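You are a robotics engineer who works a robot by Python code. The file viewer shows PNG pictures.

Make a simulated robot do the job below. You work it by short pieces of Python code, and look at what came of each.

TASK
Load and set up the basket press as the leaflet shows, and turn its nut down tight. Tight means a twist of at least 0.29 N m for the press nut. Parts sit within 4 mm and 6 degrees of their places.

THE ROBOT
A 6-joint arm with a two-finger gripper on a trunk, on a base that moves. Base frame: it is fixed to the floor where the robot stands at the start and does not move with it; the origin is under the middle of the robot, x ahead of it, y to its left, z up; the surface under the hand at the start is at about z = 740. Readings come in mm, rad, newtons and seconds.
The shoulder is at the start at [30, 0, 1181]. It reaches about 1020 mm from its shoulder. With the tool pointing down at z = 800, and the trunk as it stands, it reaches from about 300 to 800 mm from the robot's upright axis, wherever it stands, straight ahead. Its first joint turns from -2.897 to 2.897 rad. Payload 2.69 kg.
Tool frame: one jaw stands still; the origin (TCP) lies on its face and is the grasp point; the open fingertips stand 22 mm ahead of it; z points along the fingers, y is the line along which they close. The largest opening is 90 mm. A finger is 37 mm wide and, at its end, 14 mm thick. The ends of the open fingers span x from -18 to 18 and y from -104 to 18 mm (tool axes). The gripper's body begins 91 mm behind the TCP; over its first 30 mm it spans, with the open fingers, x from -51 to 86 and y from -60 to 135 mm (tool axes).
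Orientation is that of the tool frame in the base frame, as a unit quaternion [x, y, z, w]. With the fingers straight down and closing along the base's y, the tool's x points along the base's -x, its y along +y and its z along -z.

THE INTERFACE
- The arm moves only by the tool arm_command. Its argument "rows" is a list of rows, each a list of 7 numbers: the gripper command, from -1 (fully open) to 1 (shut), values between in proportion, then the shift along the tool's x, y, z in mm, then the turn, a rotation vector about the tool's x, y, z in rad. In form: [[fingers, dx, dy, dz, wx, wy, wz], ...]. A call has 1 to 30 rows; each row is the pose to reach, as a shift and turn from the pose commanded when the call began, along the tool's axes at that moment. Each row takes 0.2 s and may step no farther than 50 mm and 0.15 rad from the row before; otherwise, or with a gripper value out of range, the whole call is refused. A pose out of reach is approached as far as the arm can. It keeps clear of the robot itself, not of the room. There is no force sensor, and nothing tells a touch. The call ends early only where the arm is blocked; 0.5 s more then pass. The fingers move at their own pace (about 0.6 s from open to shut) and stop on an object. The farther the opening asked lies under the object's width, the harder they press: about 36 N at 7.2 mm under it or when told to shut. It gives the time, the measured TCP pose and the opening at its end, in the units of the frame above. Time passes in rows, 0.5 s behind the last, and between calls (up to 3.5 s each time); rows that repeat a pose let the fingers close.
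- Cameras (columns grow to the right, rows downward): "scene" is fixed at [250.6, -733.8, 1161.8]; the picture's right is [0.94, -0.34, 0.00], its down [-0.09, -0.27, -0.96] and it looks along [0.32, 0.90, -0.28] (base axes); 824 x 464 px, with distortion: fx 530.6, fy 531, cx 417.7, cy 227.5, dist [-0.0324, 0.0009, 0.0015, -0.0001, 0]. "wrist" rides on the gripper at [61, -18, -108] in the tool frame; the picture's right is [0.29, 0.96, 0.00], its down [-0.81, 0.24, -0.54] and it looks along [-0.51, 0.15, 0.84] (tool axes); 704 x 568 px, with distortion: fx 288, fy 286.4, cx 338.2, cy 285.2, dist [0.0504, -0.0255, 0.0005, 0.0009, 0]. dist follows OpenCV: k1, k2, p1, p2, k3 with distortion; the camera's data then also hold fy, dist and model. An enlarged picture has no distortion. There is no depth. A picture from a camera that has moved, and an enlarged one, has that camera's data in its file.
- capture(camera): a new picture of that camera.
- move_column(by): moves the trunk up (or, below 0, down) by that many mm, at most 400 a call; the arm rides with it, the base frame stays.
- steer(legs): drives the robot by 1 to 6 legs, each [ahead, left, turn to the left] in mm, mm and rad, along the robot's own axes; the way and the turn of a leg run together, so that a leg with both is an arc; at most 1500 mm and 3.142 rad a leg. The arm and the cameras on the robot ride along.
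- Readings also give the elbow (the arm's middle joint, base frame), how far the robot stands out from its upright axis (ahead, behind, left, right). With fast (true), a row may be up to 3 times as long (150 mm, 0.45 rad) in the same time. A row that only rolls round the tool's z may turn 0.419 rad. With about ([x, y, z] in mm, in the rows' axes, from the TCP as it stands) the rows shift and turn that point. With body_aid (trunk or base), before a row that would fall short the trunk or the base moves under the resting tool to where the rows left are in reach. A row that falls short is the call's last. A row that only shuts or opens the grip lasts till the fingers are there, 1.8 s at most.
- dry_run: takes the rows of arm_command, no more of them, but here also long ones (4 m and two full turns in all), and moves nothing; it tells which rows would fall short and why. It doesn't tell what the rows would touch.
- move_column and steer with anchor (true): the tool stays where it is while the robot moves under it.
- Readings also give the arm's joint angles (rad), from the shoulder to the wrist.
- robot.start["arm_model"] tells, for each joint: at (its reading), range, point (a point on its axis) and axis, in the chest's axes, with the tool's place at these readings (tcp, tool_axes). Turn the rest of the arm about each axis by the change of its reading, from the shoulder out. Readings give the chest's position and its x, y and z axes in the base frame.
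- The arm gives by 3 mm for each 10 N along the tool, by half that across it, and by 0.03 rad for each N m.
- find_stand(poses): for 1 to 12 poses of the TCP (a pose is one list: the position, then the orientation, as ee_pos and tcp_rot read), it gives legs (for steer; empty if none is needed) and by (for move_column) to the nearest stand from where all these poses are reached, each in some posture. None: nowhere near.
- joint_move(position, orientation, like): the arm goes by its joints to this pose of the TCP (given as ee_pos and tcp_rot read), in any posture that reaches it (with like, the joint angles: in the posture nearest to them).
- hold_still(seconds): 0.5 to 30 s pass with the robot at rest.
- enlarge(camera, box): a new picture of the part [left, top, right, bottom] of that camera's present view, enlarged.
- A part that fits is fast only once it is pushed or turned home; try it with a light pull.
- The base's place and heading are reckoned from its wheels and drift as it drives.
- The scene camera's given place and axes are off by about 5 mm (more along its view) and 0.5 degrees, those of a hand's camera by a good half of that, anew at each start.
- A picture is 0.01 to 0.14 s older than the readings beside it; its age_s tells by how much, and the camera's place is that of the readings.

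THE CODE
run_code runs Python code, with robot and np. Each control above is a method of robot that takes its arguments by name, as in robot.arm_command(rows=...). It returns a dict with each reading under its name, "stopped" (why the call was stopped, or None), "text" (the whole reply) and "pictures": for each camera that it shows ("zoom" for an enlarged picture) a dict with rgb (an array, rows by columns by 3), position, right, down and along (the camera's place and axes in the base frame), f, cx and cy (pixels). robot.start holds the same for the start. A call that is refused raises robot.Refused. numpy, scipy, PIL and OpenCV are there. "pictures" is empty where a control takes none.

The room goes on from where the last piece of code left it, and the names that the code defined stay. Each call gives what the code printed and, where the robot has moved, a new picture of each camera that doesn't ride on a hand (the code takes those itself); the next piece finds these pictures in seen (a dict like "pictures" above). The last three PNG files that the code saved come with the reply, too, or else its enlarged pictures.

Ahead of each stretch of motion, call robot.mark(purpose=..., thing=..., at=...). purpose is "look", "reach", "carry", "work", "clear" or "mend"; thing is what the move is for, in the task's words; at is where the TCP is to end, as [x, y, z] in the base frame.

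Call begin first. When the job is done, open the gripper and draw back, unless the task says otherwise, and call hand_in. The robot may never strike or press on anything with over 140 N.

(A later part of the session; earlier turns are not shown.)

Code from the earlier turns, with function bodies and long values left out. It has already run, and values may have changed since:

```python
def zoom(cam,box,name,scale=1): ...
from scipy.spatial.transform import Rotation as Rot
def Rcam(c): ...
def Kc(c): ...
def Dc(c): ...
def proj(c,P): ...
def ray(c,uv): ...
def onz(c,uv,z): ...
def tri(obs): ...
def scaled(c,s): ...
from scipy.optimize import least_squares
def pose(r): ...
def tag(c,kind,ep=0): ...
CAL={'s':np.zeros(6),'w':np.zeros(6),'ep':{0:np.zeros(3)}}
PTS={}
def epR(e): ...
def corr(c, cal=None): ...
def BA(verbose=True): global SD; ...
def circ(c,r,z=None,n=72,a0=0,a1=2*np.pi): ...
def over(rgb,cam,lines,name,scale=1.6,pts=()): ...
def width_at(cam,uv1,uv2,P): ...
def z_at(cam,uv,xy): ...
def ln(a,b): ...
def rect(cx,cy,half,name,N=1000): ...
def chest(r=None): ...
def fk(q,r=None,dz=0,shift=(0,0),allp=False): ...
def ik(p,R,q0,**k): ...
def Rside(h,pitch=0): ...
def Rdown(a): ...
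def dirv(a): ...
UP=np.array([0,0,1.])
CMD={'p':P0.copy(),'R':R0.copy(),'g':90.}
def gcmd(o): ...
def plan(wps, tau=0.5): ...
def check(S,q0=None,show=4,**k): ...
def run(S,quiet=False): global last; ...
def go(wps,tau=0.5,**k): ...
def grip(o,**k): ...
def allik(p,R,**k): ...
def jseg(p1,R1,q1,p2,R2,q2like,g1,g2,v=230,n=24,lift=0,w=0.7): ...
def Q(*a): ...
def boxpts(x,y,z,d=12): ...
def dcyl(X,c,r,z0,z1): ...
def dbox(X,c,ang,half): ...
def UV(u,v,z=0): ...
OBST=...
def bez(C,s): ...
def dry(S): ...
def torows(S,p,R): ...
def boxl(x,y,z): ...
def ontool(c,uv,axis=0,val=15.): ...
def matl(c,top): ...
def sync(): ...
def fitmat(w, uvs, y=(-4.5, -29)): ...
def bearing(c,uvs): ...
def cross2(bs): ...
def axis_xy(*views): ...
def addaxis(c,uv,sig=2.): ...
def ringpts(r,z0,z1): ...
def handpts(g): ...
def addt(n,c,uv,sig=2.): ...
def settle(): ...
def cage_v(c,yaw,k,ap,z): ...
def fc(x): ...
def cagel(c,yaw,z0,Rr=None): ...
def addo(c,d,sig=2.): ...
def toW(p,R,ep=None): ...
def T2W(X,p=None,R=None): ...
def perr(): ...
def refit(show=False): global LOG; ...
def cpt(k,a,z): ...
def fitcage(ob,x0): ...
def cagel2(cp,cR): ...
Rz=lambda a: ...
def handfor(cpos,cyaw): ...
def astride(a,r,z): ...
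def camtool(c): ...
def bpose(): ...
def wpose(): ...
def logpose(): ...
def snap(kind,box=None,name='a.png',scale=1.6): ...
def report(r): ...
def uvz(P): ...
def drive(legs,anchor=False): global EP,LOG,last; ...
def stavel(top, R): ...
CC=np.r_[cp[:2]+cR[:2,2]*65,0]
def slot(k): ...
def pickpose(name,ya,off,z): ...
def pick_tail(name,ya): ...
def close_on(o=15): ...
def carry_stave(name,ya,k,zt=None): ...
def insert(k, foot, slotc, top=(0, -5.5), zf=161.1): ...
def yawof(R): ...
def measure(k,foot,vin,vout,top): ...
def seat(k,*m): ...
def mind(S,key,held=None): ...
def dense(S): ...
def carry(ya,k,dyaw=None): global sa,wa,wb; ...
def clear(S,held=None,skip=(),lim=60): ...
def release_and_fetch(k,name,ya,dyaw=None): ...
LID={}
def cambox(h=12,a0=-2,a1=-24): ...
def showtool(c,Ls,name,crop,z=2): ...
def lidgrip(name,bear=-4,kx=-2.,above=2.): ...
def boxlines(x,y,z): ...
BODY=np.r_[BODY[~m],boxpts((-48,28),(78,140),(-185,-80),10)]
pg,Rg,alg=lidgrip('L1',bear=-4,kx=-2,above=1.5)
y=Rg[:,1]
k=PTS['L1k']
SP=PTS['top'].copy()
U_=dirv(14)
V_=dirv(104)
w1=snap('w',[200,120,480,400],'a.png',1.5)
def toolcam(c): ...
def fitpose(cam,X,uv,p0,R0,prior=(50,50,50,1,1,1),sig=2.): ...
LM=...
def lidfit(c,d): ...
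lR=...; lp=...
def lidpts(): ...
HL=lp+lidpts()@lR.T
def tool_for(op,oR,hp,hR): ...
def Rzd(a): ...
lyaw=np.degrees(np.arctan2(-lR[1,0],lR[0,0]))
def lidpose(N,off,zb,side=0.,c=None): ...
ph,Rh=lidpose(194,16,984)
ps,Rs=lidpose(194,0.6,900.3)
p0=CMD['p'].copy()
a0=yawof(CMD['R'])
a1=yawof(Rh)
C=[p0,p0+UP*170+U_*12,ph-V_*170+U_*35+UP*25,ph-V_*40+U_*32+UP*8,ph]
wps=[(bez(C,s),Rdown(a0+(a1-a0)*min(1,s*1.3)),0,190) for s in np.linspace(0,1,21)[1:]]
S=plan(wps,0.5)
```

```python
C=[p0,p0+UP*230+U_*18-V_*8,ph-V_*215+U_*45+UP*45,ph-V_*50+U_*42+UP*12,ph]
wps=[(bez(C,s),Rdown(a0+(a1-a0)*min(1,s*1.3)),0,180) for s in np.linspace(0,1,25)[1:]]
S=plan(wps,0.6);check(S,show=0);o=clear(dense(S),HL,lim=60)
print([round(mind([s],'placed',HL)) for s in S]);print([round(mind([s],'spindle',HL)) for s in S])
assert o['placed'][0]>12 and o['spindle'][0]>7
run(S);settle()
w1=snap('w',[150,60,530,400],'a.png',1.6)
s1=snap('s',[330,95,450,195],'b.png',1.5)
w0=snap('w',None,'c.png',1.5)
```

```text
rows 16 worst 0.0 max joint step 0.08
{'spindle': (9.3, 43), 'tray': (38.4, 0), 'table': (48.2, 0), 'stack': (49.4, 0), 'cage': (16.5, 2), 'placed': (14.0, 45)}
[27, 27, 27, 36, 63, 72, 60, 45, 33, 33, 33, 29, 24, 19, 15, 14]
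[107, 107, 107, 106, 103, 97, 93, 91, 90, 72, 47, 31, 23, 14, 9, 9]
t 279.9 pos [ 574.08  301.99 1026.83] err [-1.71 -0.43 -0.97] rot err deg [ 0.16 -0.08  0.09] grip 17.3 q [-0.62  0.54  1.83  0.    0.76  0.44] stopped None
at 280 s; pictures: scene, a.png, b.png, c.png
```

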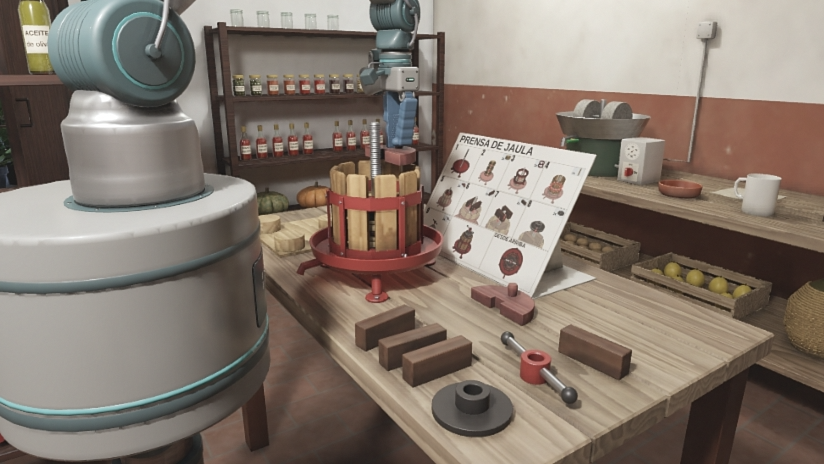

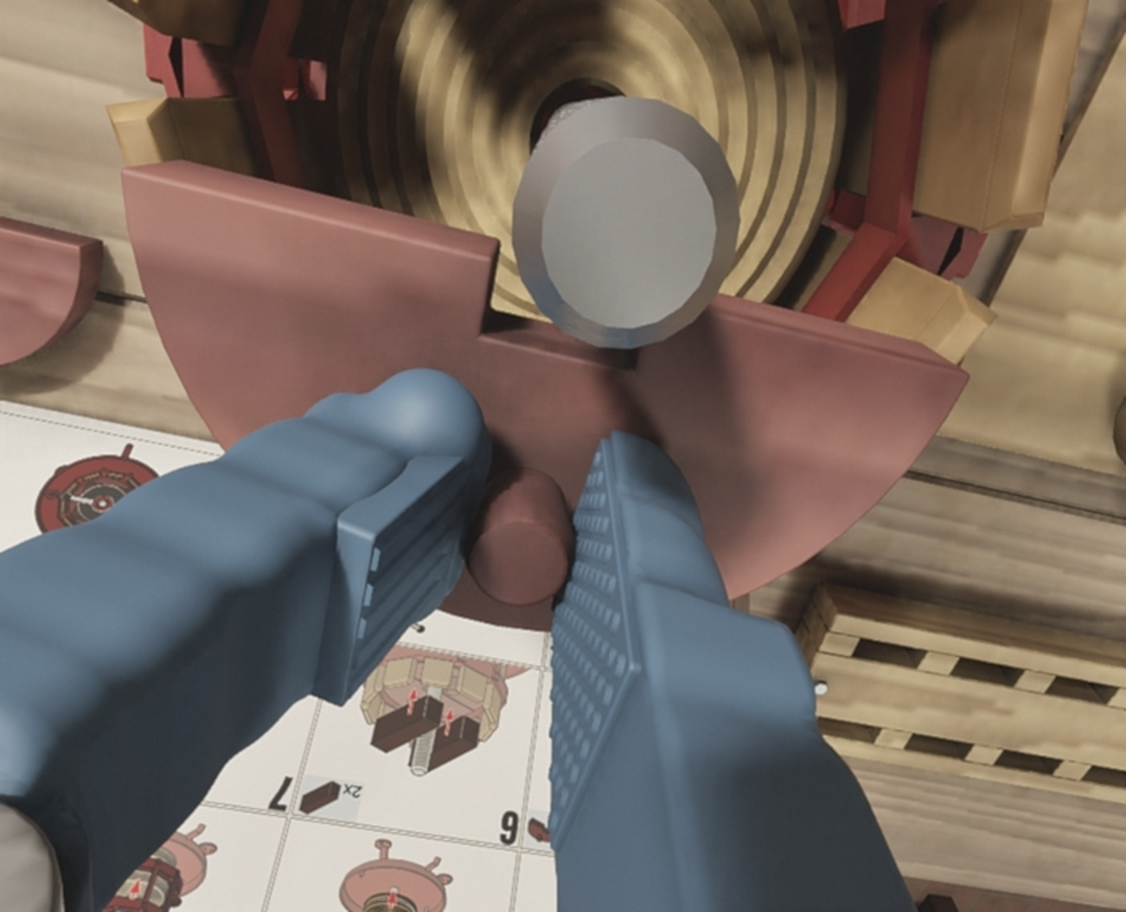

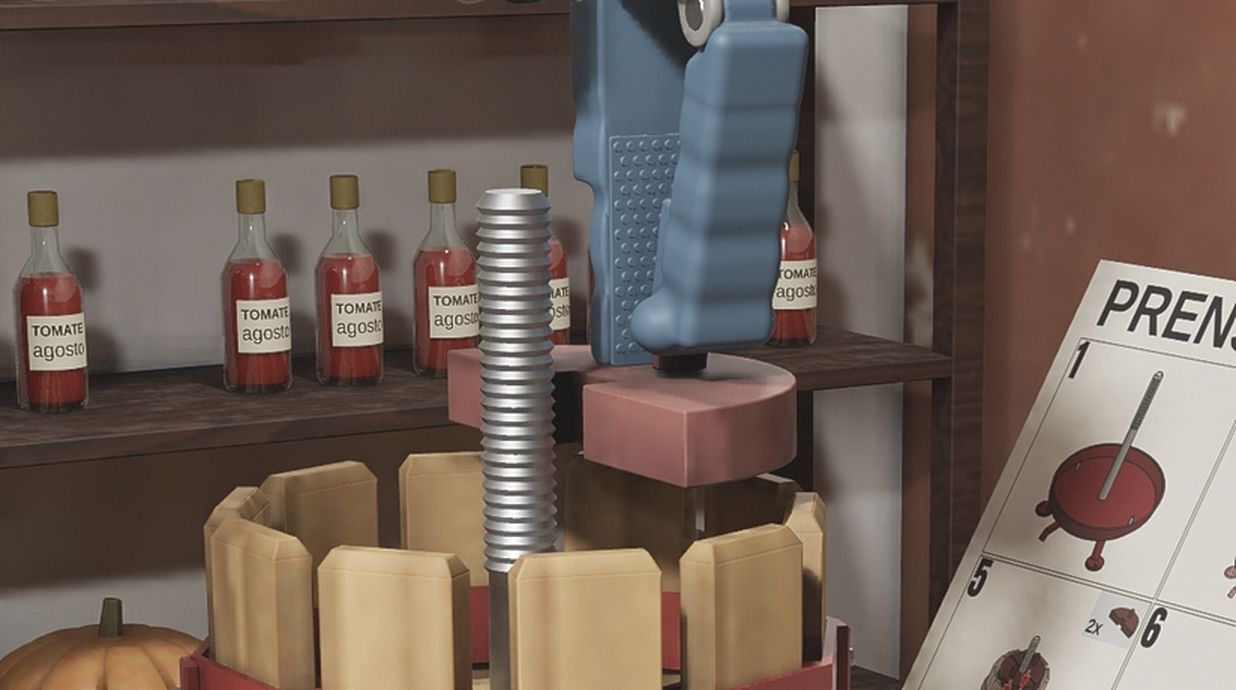

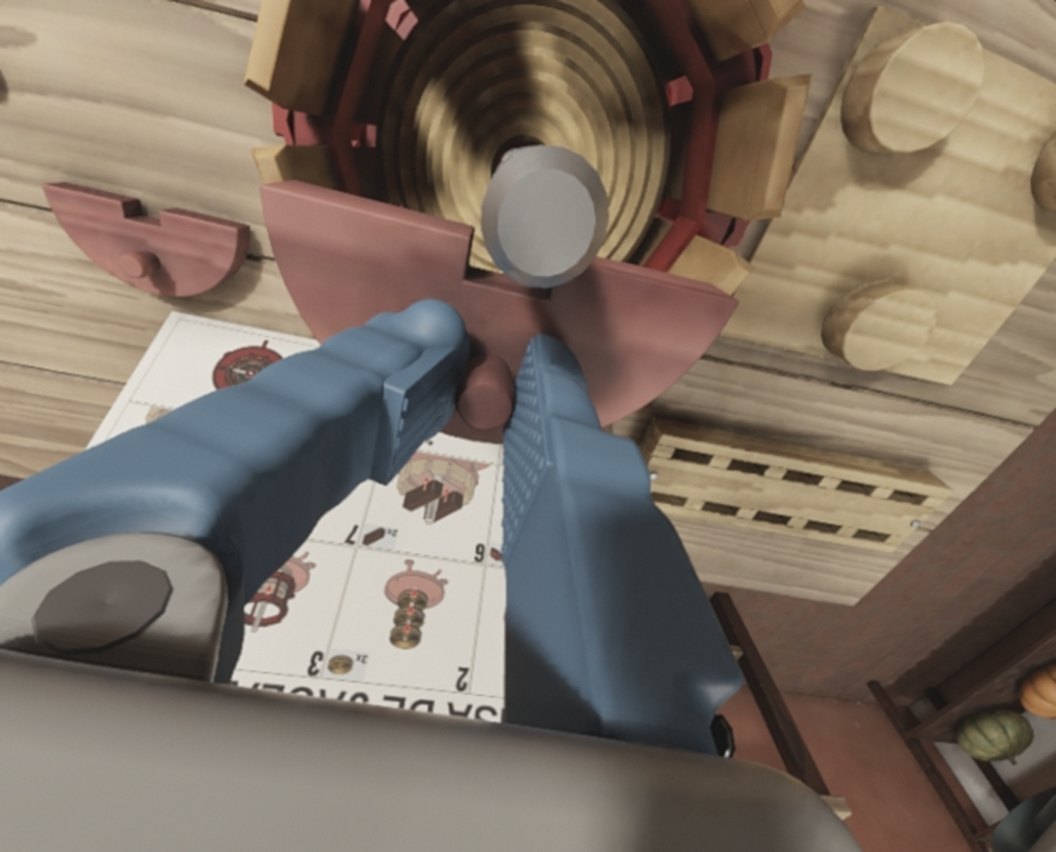

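```python
def circfit(P):
    A=np.c_[2*P[:,0],2*P[:,1],np.ones(len(P))];s=np.linalg.lstsq(A,(P[:,:2]**2).sum(1),rcond=None)[0];return s[:2],np.sqrt(s[2]+s[0]**2+s[1]**2)
uv=[(542,232),(716,232),(640,138),(618,328),(565,170),(695,170),(563,295),(690,297)]
c_,r_=circfit(onz(corr(w1),uv,1058.6));print(c_,r_,SP,wpose()[0],perr())
lp2,lR2=lidfit(w1,{'l':(123,172),'r':(970,374),'nl':(495,257),'il':(481,334),'ir':(636,369),'k':(518,561),'lb':(183,160),'rb':(926,341),'nlb':(499,239)})
print(lp2,lp)
L=[(circ(SP,7.5,1058.6),0),(circ(SP,10.7,1055),0),(circ(SP,69.7,900.3),1),(T2W(HL[:len(HL)//2][:37]),2)]
for k in range(10):
    a,cen=slot(k);n=dirv(a);t=dirv(a+90)
    L.append((np.array([CC+n*r+t*w+UP*(968.5-CC[2]) for r,w in((77,-16),(77,16),(89,16),(89,-16),(77,-16))]),3))
over(w0['img'],w0,L,'o.png',1)
print(proj(corr(s1),[SP]),proj(corr(s1),T2W([PTS['padL'],lp+lR@np.array(LM['l']),lp+lR@np.array(LM['r']),lp+lR@np.array(LM['lb']),lp+lR@np.array(LM['rb'])])),CC)
```

```text
[524.5  281.24] 7.950608577082369 [ 524.21  280.29 1058.59] [ 574.08  301.99 1026.83] [-0.96 -0.22 -0.79]
res px [[1.9, -2.7], [1.3, -1.9], [-0.8, 0.8], [-0.2, 5.3], [-5.7, 4.3], [0.5, -1.3], [-1.3, 0.4], [-1.1, -0.2], [4.3, -0.6]] d [ 0.77  0.05 -0.7 ] [-0.47  0.44 -4.16]
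[ 38.77 -11.95  23.7 ] [ 38.65 -11.82  23.21]
[[512.13 190.57]] [[611.88 363.35]
 [684.94 414.07]
 [445.08 348.05]
 [684.39 487.73]
 [445.88 414.84]] [523.42 278.88   0.  ]
at 280 s; pictures: o.png
```

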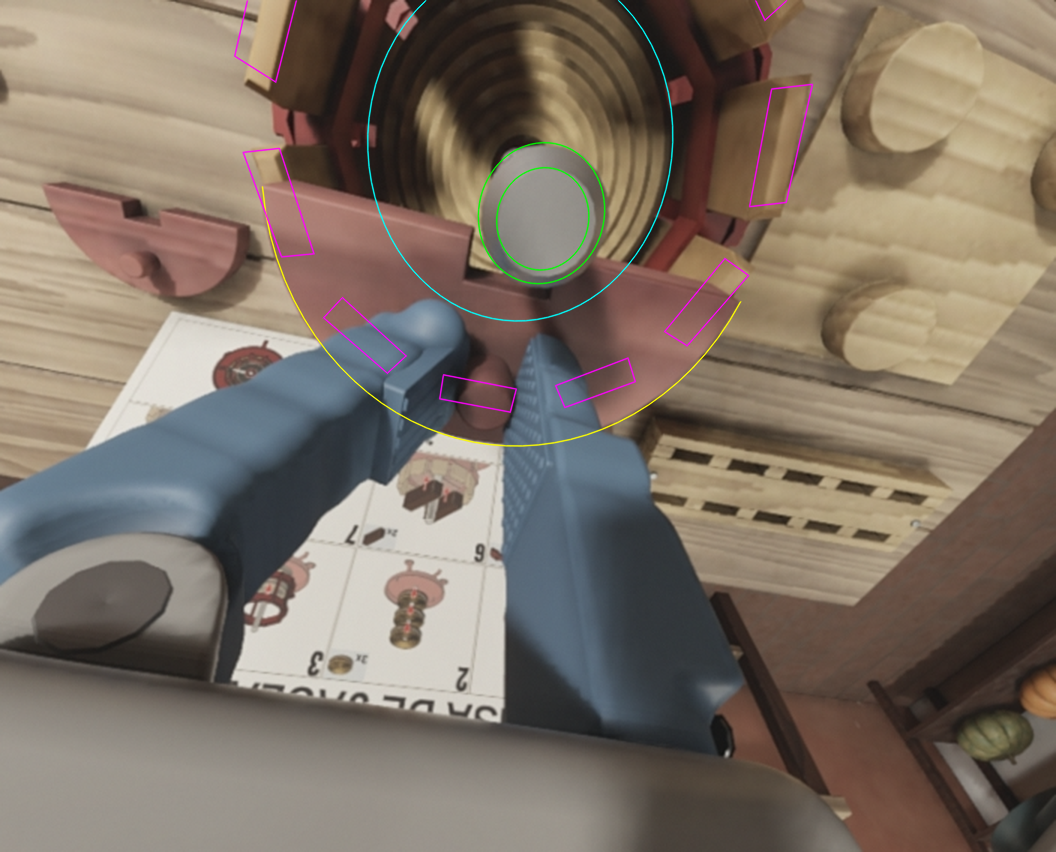

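```python
CC[:2]=[524.3,280.8]; lp=(lp+lp2)/2; HL=lp+lidpts()@lR.T
csp=np.array([524.5,281.2,0])+np.array([0.7,0.2,0])
pi_,Ri=lidpose(194,1.6,980,c=csp); pm,_=lidpose(194,1.4,912,c=csp); ps,Rs=lidpose(194,1.0,901.0,c=csp)
print(pi_,ps)
for g in(17.3,21,23,25): print(g,mind([(ps-np.array([.7,.2,0]),Rs,g)],'placed'),mind([(ps-np.array([.7,.2,0])+Rs[:,1]*1.5,Rs,g)],'placed'))
X=ps+handpts(22)@Rs.T; d=np.array([OBST['placed'](x[None]) for x in X[len(BODY):]]); i=np.argsort(d)[:5]; print(handpts(22)[len(BODY):][i],d[i])
```

```text
[ 562.86  300.13 1024.05] [562.28 299.98 945.05]
17.3 4.432733391411242 5.219488397859767
21 3.156265922301678 3.9430209287502045
23 2.4764374473485713 3.2631924537970978
25 1.8039686838239553 2.5906172272794388
[[-17.   -61.46 -23.4 ]
 [-17.   -60.38 -17.69]
 [-17.   -59.31 -11.97]
 [-18.5  -56.27  -6.62]
 [-17.   -58.23  -6.25]] [2.24 2.8  3.37 3.69 3.93]
at 280 s; pictures: none, as the robot has not moved
```

```python
S=plan([(pi_,Ri,0,45),(pm,Ri,0,75),(ps,Rs,0,25)],0.35)
run(S)
w1=snap('w',None,'a.png',1.5)
s1=snap('s',[330,95,450,195],'b.png',1.5)
```

```text
t 282.2 pos [562.5  300.08 945.69] err [0.23 0.1  0.64] rot err deg [ 0.08 -0.03 -0.  ] grip 17.3 q [-0.63  0.67  1.89  0.    0.58  0.45] stopped None
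at 282 s; pictures: scene, a.png, b.png
```

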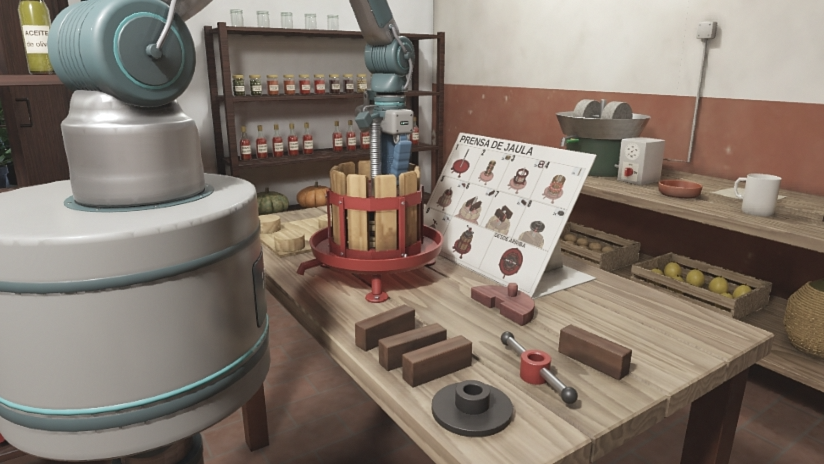

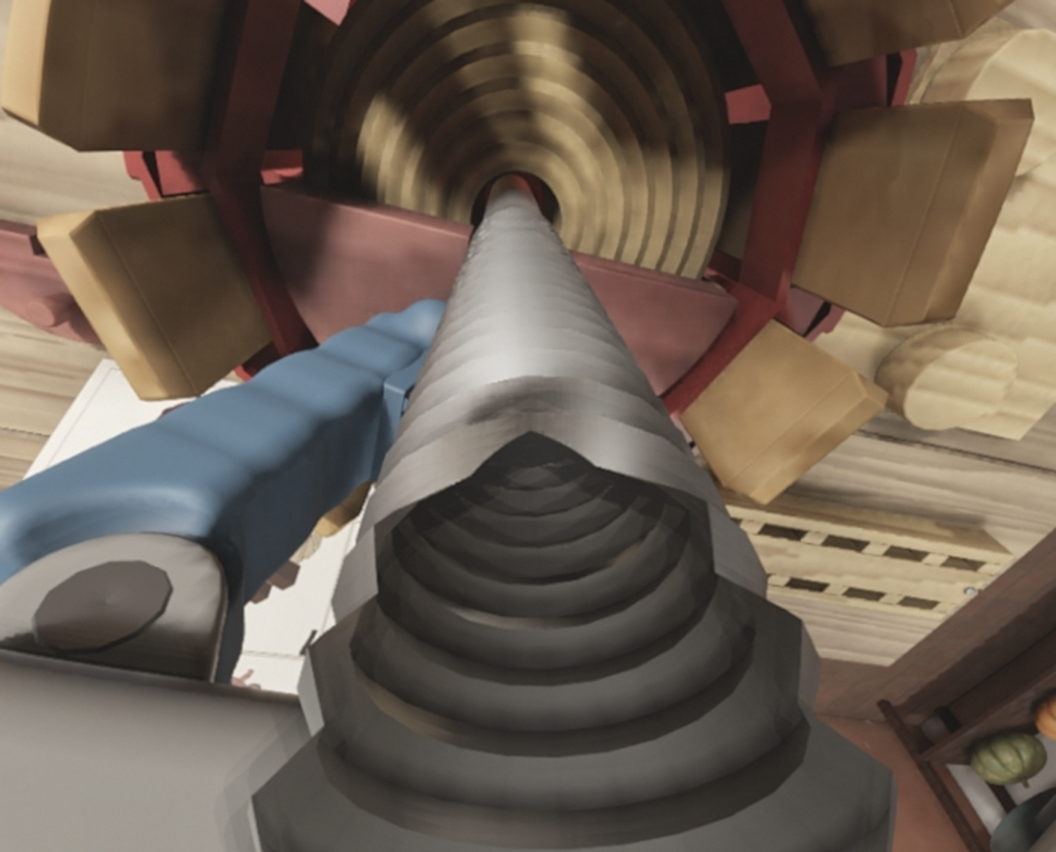

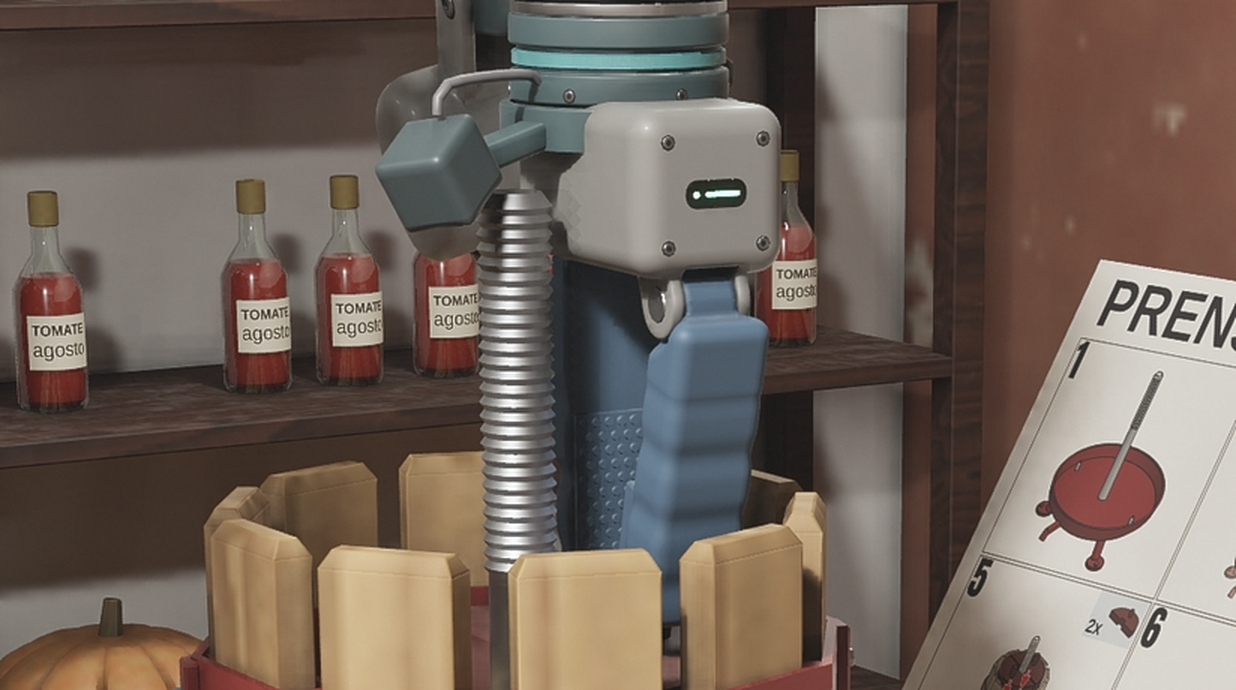

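```python
p0=CMD['p'].copy();y=CMD['R'][:,1]
robot.mark(purpose='clear',thing='half lid',at=[float(x) for x in p0+UP*70])
wbef=snap('w',[150,60,530,400],'a.png',1.6)
grip(23)
waft=snap('w',[150,60,530,400],'b.png',1.6)
```

```text
t 282.9 pos [563.88 300.43 945.65] err [1.6  0.45 0.6 ] rot err deg [0.07 0.   0.01] grip 23.1 q [-0.63  0.67  1.88  0.    0.59  0.45] stopped None
at 283 s; pictures: scene, a.png, b.png
```

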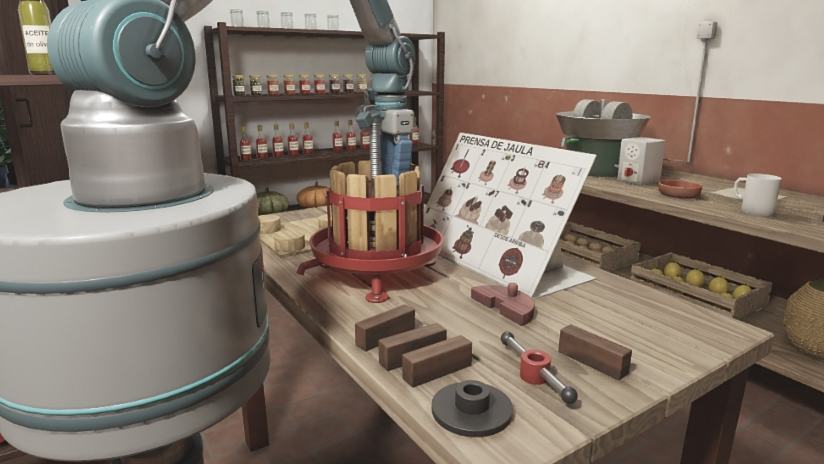

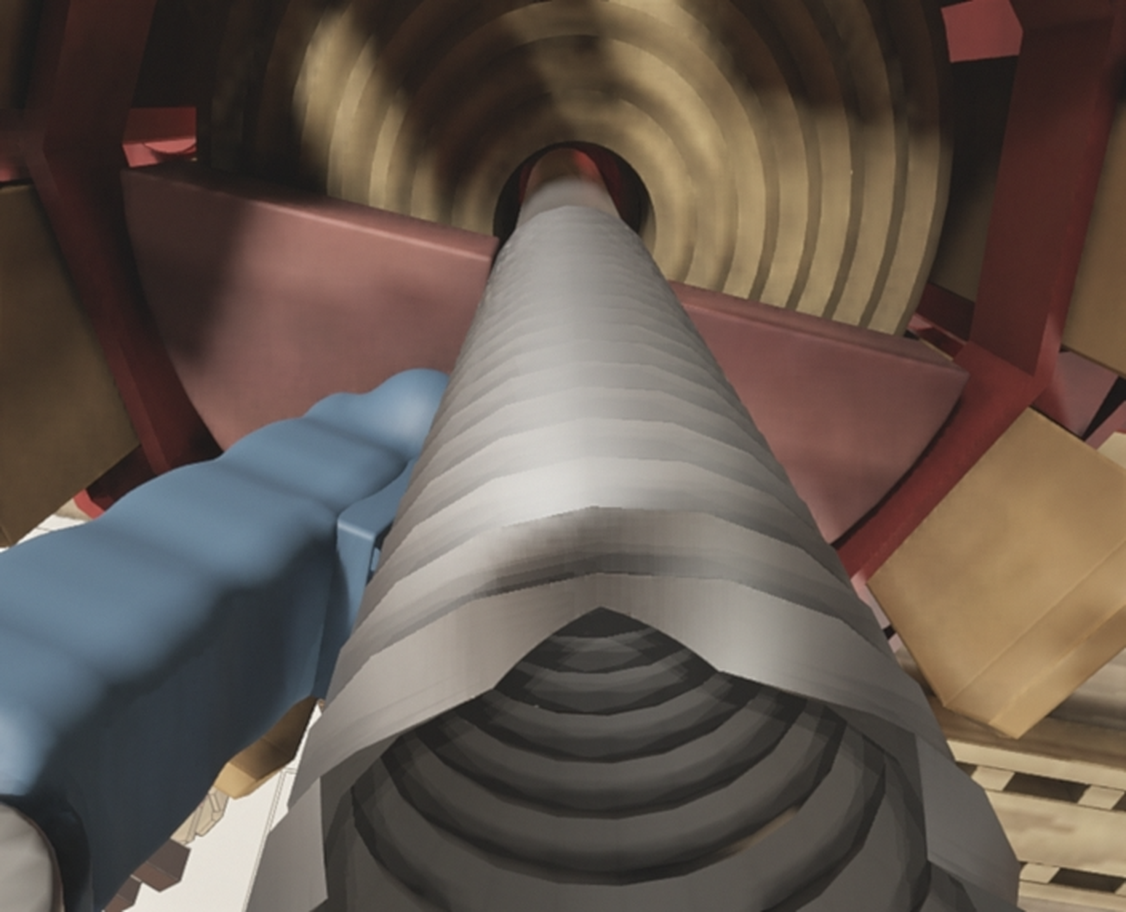

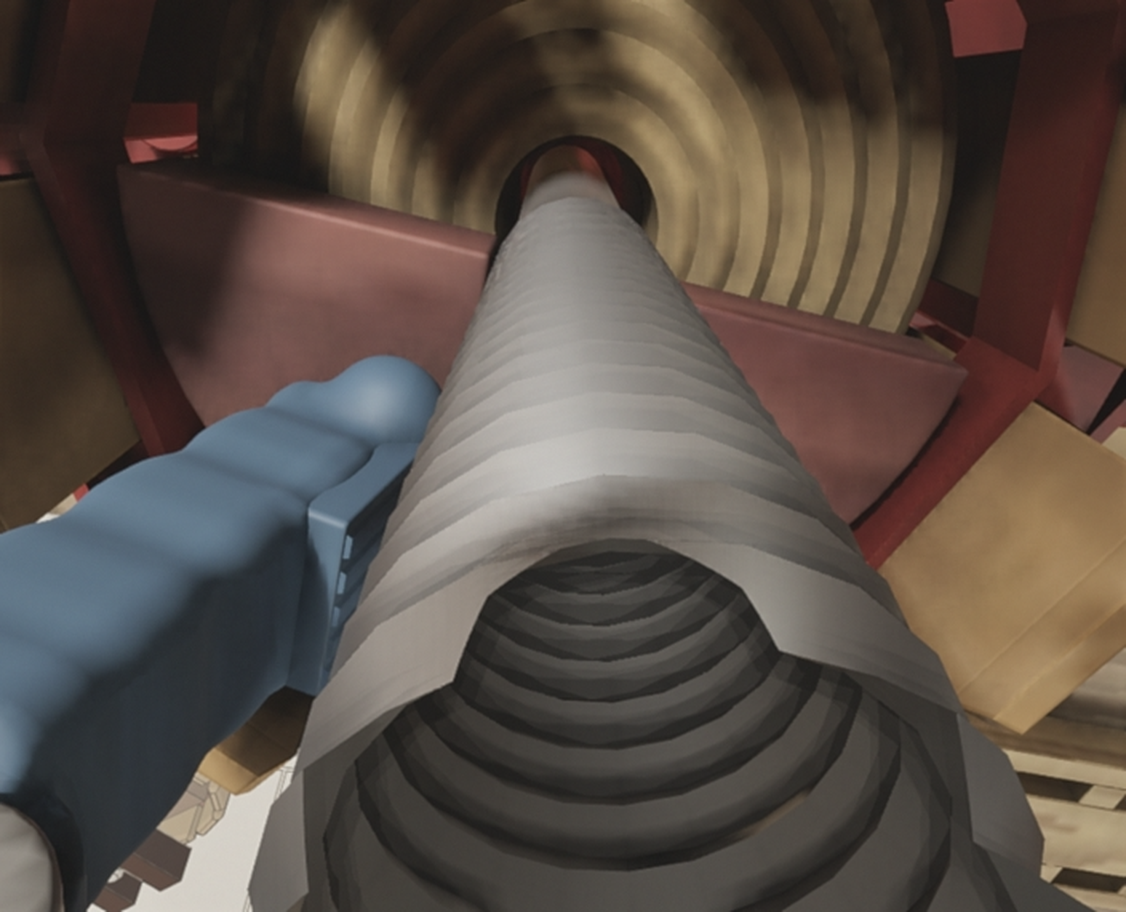

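```python
go([(p0+y*1.0+UP*3+dirv(194)*0.6,None,23,20),(p0+y*1.0+UP*30+dirv(194)*0.6,None,23,90),(p0+y*1.0+UP*68+U_*3,None,23,130)],0.3); settle()
w1=snap('w',[150,60,530,400],'a.png',1.6)
L=[(circ(SP,7.5,1058.6),0)]
for N in(194,):
    X=np.array([524.4,280.8,920.9])-dirv(N)*0.6+lidpts()[:64]@Rzd(N).T; L.append((X[:37],1));L.append((X[37:],1))
over(w1['img'],w1,L,'o.png',1)
```

```text
t 284.6 pos [ 565.81  300.89 1012.81] err [ 0.79 -0.8  -0.25] rot err deg [ 0.06 -0.01 -0.01] grip 23.1 q [-0.62  0.55  1.86  0.    0.73  0.45] stopped None
at 285 s; pictures: scene, a.png, o.png
```

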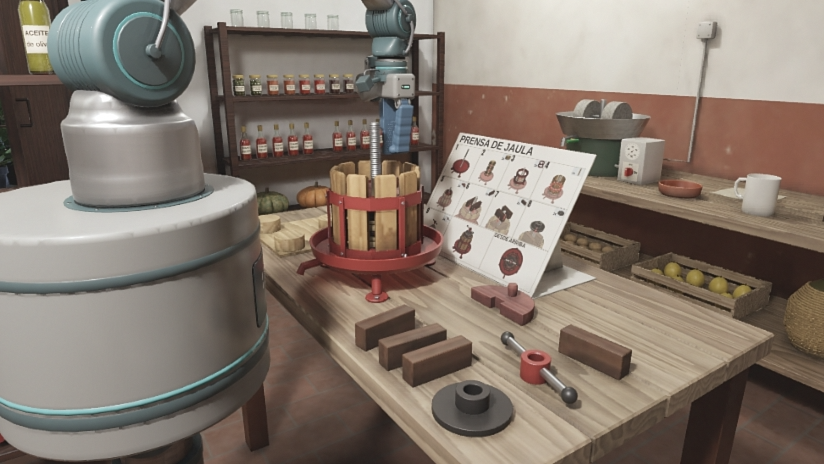

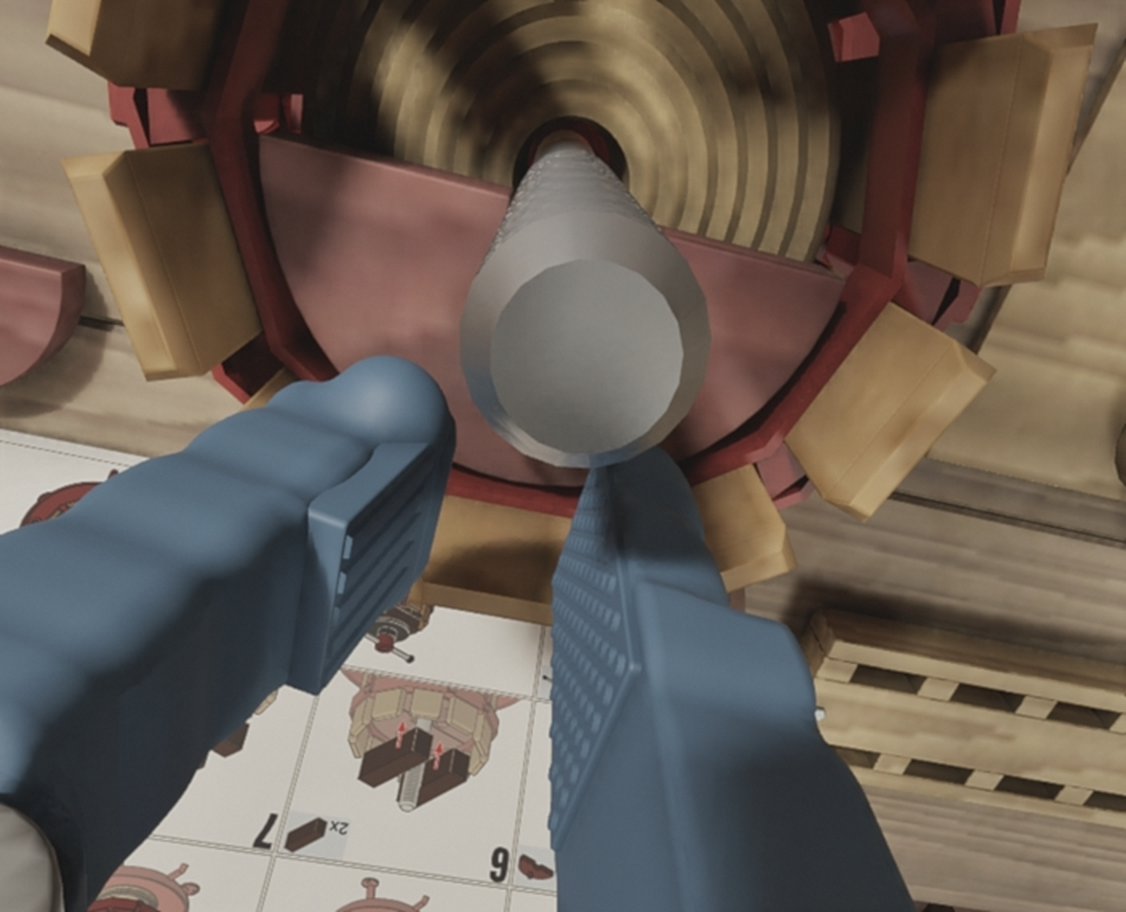

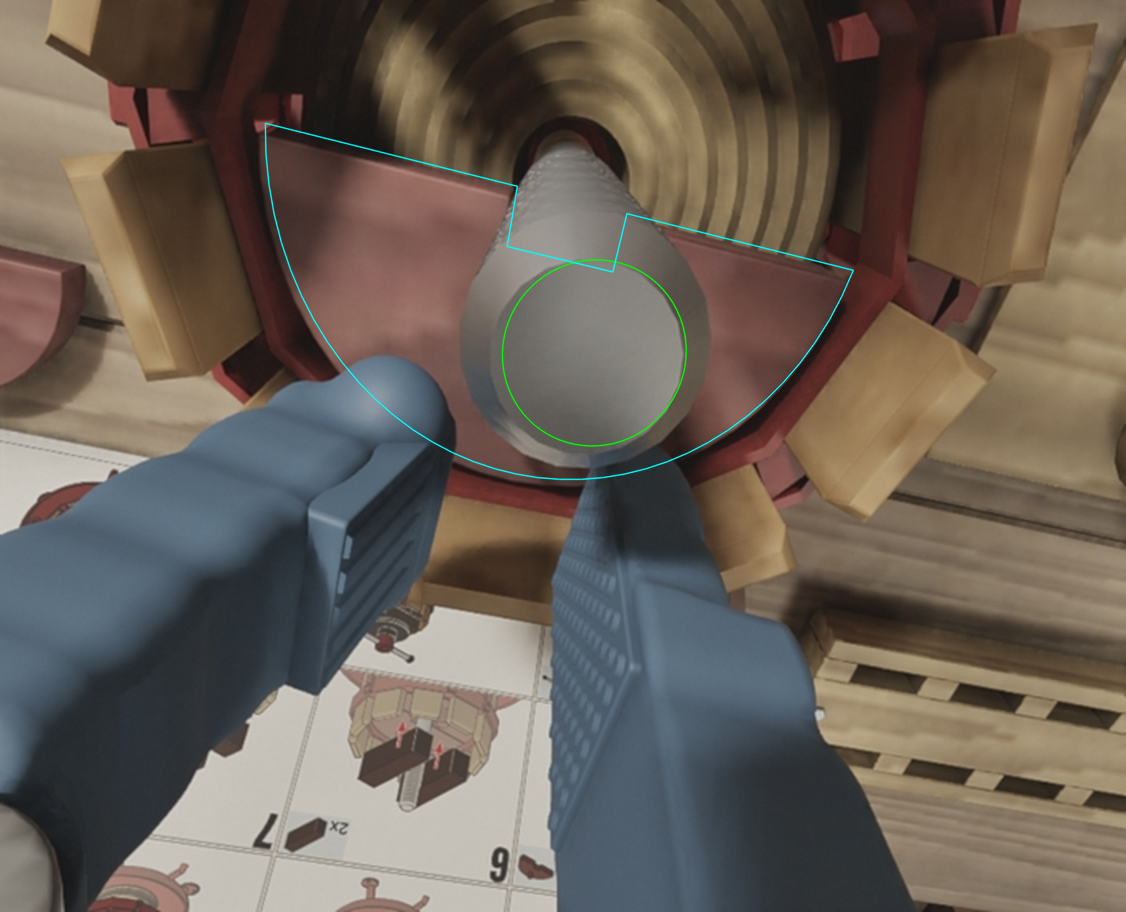

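```python
cc=corr(w1)
c_,r_=circfit(onz(cc,[(490,350),(683,352),(595,260),(588,454),(520,287),(660,285),(517,418),(655,422)],1058.6));print('spindle',c_,r_)
ab=onz(cc,[(260,135),(845,279)],920.9);m=ab.mean(0);print(ab,np.linalg.norm(ab[0]-ab[1]),'mid rel',(m[:2]-c_)@U_[:2],(m[:2]-c_)@V_[:2],np.degrees(np.arctan2(*(ab[1]-ab[0])[[1,0]])))
ring=onz(cc,[(243,135),(300,340),(455,477),(570,497),(752,440),(858,265),(877,60)],928.7);print(np.linalg.norm(ring[:,:2]-c_,axis=1),np.degrees(np.arctan2(ring[:,1]-c_[1],ring[:,0]-c_[0])))
print(PTS['L2k'],PTS['L2a'],PTS['L2b'])
pg,Rg,alg=lidgrip('L2',bear=-4,kx=-2,above=1.5); y=Rg[:,1];print(pg,alg)
p0=CMD['p'].copy(); hv=pg+y*3.5+UP*32
C=[p0,p0+UP*15+U_*25-V_*60,hv+UP*200-U_*15,hv]
wps=[(bez(C,s),Rg,23+(34-23)*s,200) for s in np.linspace(0,1,17)[1:]]
S=plan(wps,0.5);check(S,show=4);clear(dense(S),lim=60);clear([(pg,Rg,30)],lim=90);print([round(mind([s],'placed')) for s in S])
```

```text
spindle [524.63 279.96] 7.864996369649006
[[544.61 212.97 920.9 ]
 [510.65 348.18 920.9 ]] 139.41014022938253 mid rel 3.0564024580722573 -0.12921345927275035 104.09984789492823
[71.   72.17 73.   72.31 73.84 68.36 67.84] [-73.42 -38.4    2.09  27.08  67.16 105.11 138.64]
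[716.64  46.78 782.15] [661.29 105.28 759.81] [694.59 -30.5  759.74]
[713.09  55.61 783.65] -260.22357043919646
0 [ 569.  295. 1014.] [-0.62  0.57  1.83  0.    0.74  0.44] err 0.0 elbow [ 339.  133. 1502.] wrist [ 569.  295. 1252.]
4 [ 635.  183. 1003.] [-0.38  0.59  1.82  0.    0.72  0.2 ] err 0.0 elbow [ 376.   82. 1495.] wrist [ 635.  183. 1241.]
8 [694.  80. 914.] [-0.17  0.8   1.72  0.    0.62 -0.01] err 0.0 elbow [ 449.   40. 1435.] wrist [ 694.   80. 1152.]
12 [712.  59. 816.] [-0.13  1.01  1.62  0.    0.51 -0.05] err 0.0 elbow [ 497.   33. 1361.] wrist [ 713.   59. 1054.]
rows 13 worst 0.0 max joint step 0.08
{'spindle': (19.9, 0), 'table': (51.7, 36), 'leaflet': (41.7, 36), 'cage': (55.1, 29), 'placed': (20.9, 9)}
{'tray': (48.1, 0), 'table': (19.7, 0), 'leaflet': (32.6, 0), 'cage': (64.2, 0), 'placed': (74.0, 0)}
[26, 25, 25, 21, 37, 63, 81, 62, 52, 59, 67, 71, 72]
at 285 s; pictures: none, as the robot has not moved
```

```python
robot.mark(purpose='reach',thing='half lid',at=[float(x) for x in pg])
run(S);settle()
w1=snap('w',[200,120,480,400],'a.png',1.5)
print(proj(corr(w1),[PTS['L2k'],PTS['L2a'],PTS['L2b']]))
```

```text
t 288.0 pos [713.48  58.51 814.45] err [ 0.98 -0.55 -1.2 ] rot err deg [ 0.03 -0.07  0.21] grip 33.5 q [-0.12  1.    1.64  0.    0.49 -0.06] stopped None
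[[469.65 360.66]
 [898.6  191.76]
 [100.22  -7.81]]
at 288 s; pictures: scene, a.png
```

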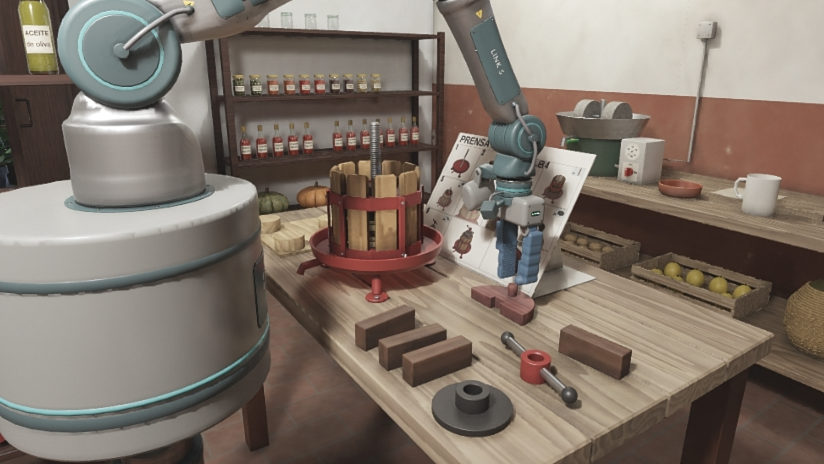

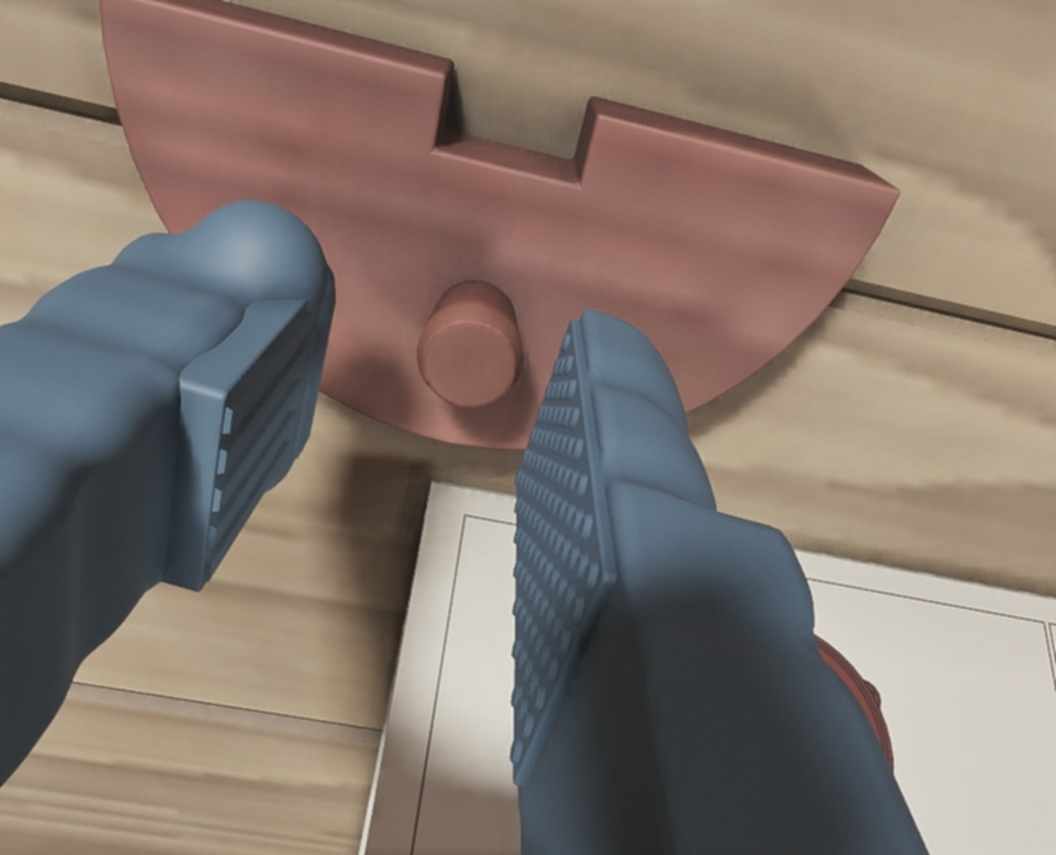

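```python
pg2=pg+np.array([0.2,0,0.6])
go([(pg2+y*2.2,Rg,31,60),(pg2+y*0.2,Rg,26,12)],0.3)
grip(0)
robot.mark(purpose='carry',thing='half lid',at=[486.,262.,945.])
p0=CMD['p'].copy()
go([(p0+UP*10,None,0,50),(p0+UP*48-U_*4,None,0,120)],0.3); settle()
w1=snap('w',[200,120,480,400],'a.png',1.5)
s1=snap('s',[455,225,555,315],'b.png',1.5)
```

```text
t 290.1 pos [712.76  55.71 784.07] err [-0.5  -0.09 -0.18] rot err deg [-0.16 -0.06  0.13] grip 25.4 q [-0.11  1.07  1.61 -0.01  0.46 -0.06] stopped None
t 290.9 pos [713.73  55.67 784.32] err [ 0.47 -0.13  0.07] rot err deg [0.07 0.22 0.14] grip 17.1 q [-0.11  1.07  1.61  0.    0.46 -0.07] stopped None
t 292.2 pos [710.12  54.44 830.44] err [ 0.75 -0.4  -1.81] rot err deg [-0.14  0.03  0.13] grip 17.1 q [-0.11  0.96  1.67 -0.01  0.51 -0.06] stopped None
at 292 s; pictures: scene, a.png, b.png
```

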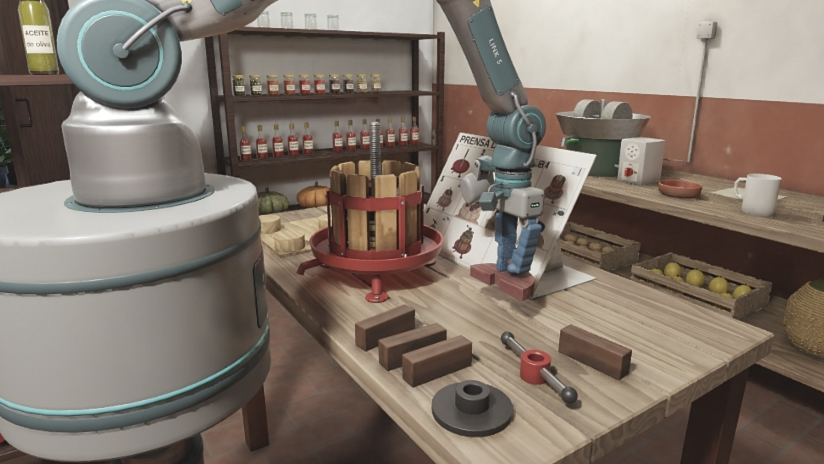

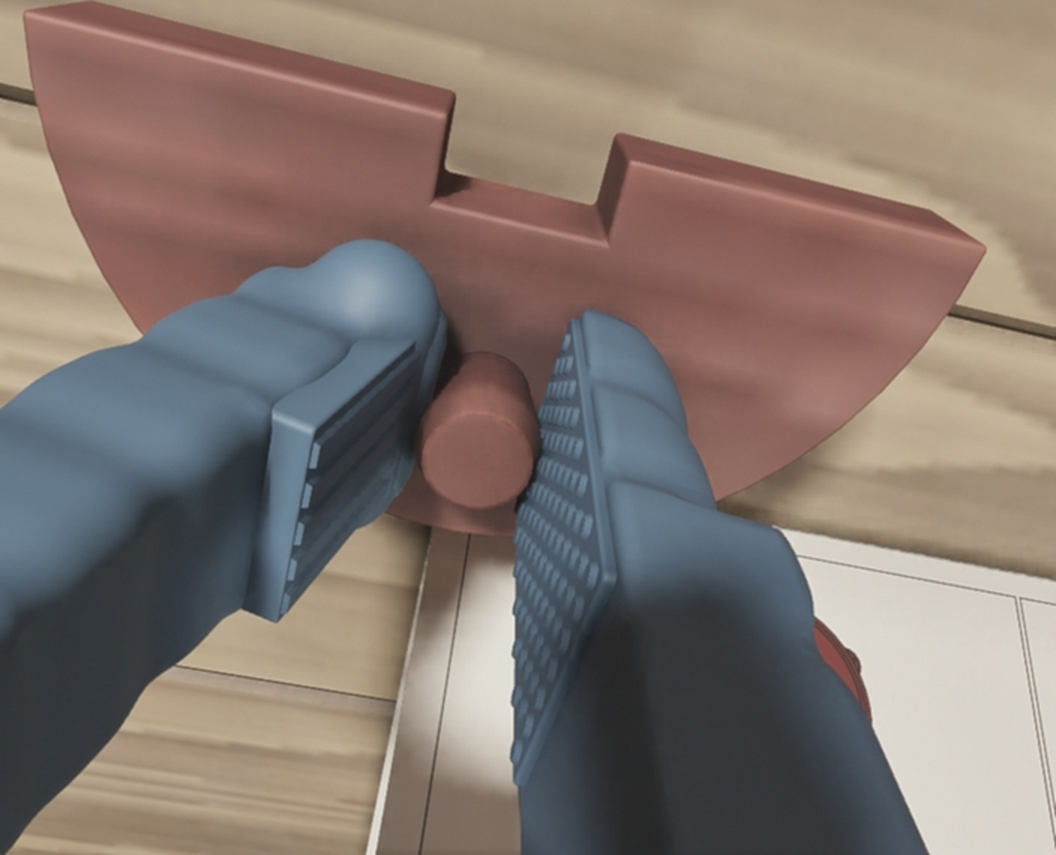

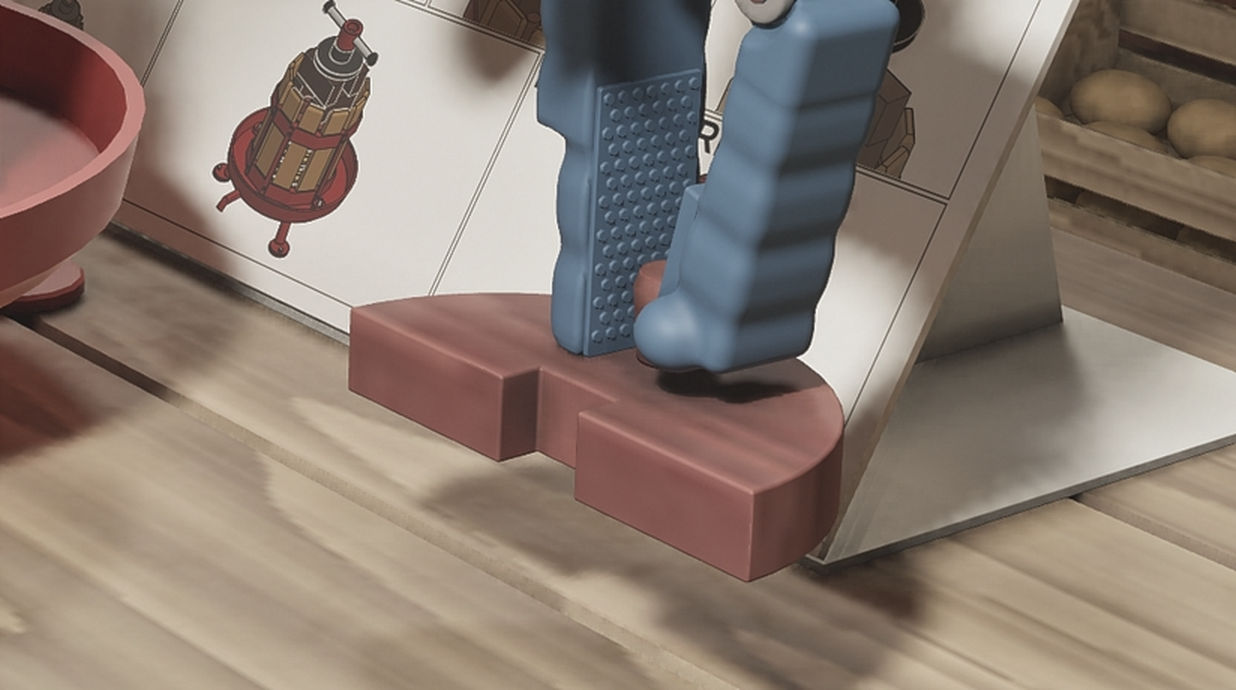

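```python
lp_,lR=lidfit(w1,{'l':(24,15),'r':(986,248),'nl':(447,113),'nr':(632,162),'il':(431,203),'ir':(608,243),'k':(476,459),'lb':(94,2),'rb':(937,210),'nlb':(455,92),'nrb':(618,133)})
lp=lp_+np.array([0.05,-0.05,0.25]);lyaw=np.degrees(np.arctan2(-lR[1,0],lR[0,0]));print(lp,lyaw);HL=lp+lidpts()@lR.T
ph,Rh=lidpose(14,16,984,c=[524.5,280.6])
p0=CMD['p'].copy();a0=yawof(CMD['R']);a1=yawof(Rh)%360;print(a0,a1,ph)
C=[p0,p0+UP*150-U_*130-V_*25,ph-V_*270-U_*30+UP*45,ph-V_*70-U_*48+UP*14,ph]
wps=[(bez(C,s),Rdown(a0+(a1-a0)*np.clip((s-0.02)/0.78,0,1)),0,170,0.72) for s in np.linspace(0,1,33)[1:]]
S=plan(wps,0.6);check(S,show=5);o=clear(dense(S),HL,lim=90)
print([round(mind([s],'placed',HL)) for s in S]);print([round(mind([s],'spindle',HL)) for s in S])
assert o['placed'][0]>12 and o['spindle'][0]>7
run(S);settle()
w1=snap('w',[150,60,530,400],'a.png',1.6)
s1=snap('s',[310,95,430,195],'b.png',1.5)
```

```text
res px [[3.1, -2.3], [2.8, -1.3], [1.5, 2.2], [-4.9, -3.3], [2.0, 4.7], [-5.3, 3.8], [-0.4, -0.4], [-2.2, 0.1], [-0.9, 0.3], [3.5, 0.5], [-2.5, -1.8]] d [ 0.64  0.   -1.3 ] [-0.2   0.62 -3.93]
[ 38.69 -12.05  23.35] 3.926970120144175
99.79592426565686 280.0730298798558 [ 472.99  258.1  1027.95]
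0 [706.  53. 836.] [-0.12  0.96  1.66 -0.    0.52 -0.06] err 0.0 elbow [ 489.   28. 1380.] wrist [ 706.   53. 1074.]
5 [640.  29. 916.] [-0.09  0.7   1.94 -0.    0.5  -0.64] err 0.0 elbow [ 427.   11. 1464.] wrist [ 640.   29. 1154.]
10 [576.  28. 983.] [-0.1   0.47  2.14 -0.    0.53 -1.31] err 0.0 elbow [ 354.    7. 1525.] wrist [ 576.   28. 1221.]
15 [ 524.   59. 1023.] [-0.19  0.31  2.26 -0.    0.57 -1.9 ] err 0.0 elbow [ 294.   16. 1556.] wrist [ 525.   59. 1261.]
20 [ 487.  119. 1039.] [-0.37  0.24  2.31 -0.    0.59 -2.41] err 0.0 elbow [ 261.   33. 1566.] wrist [ 487.  119. 1277.]
25 [ 468.  213. 1035.] [-0.61  0.3   2.24 -0.    0.61 -2.71] err 0.0 elbow [ 265.   74. 1557.] wrist [ 469.  213. 1273.]
28 [ 473.  258. 1028.] [-0.69  0.36  2.15 -0.    0.63 -2.64] err 0.0 elbow [ 277.  100. 1546.] wrist [ 473.  258. 1266.]
rows 29 worst 0.0 max joint step 0.15
{'spindle': (8.8, 82), 'tray': (80.2, 4), 'table': (49.5, 0), 'leaflet': (36.1, 0), 'stack': (80.7, 84), 'cage': (44.3, 5), 'placed': (14.2, 84)}
[69, 62, 54, 51, 50, 48, 58, 76, 97, 99, 99, 99, 99, 99, 99, 91, 77, 63, 48, 35, 27, 27, 27, 26, 24, 21, 17, 15, 14]
[149, 141, 132, 130, 127, 118, 118, 128, 145, 165, 182, 189, 187, 179, 172, 167, 153, 136, 120, 103, 84, 64, 44, 28, 21, 19, 12, 9, 9]
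t 299.0 pos [ 473.43  258.95 1028.65] err [0.44 0.85 0.7 ] rot err deg [-0.12 -0.1  -0.22] grip 17.1 q [-0.67  0.35  2.17 -0.01  0.62 -2.63] stopped None
at 299 s; pictures: scene, a.png, b.png
```

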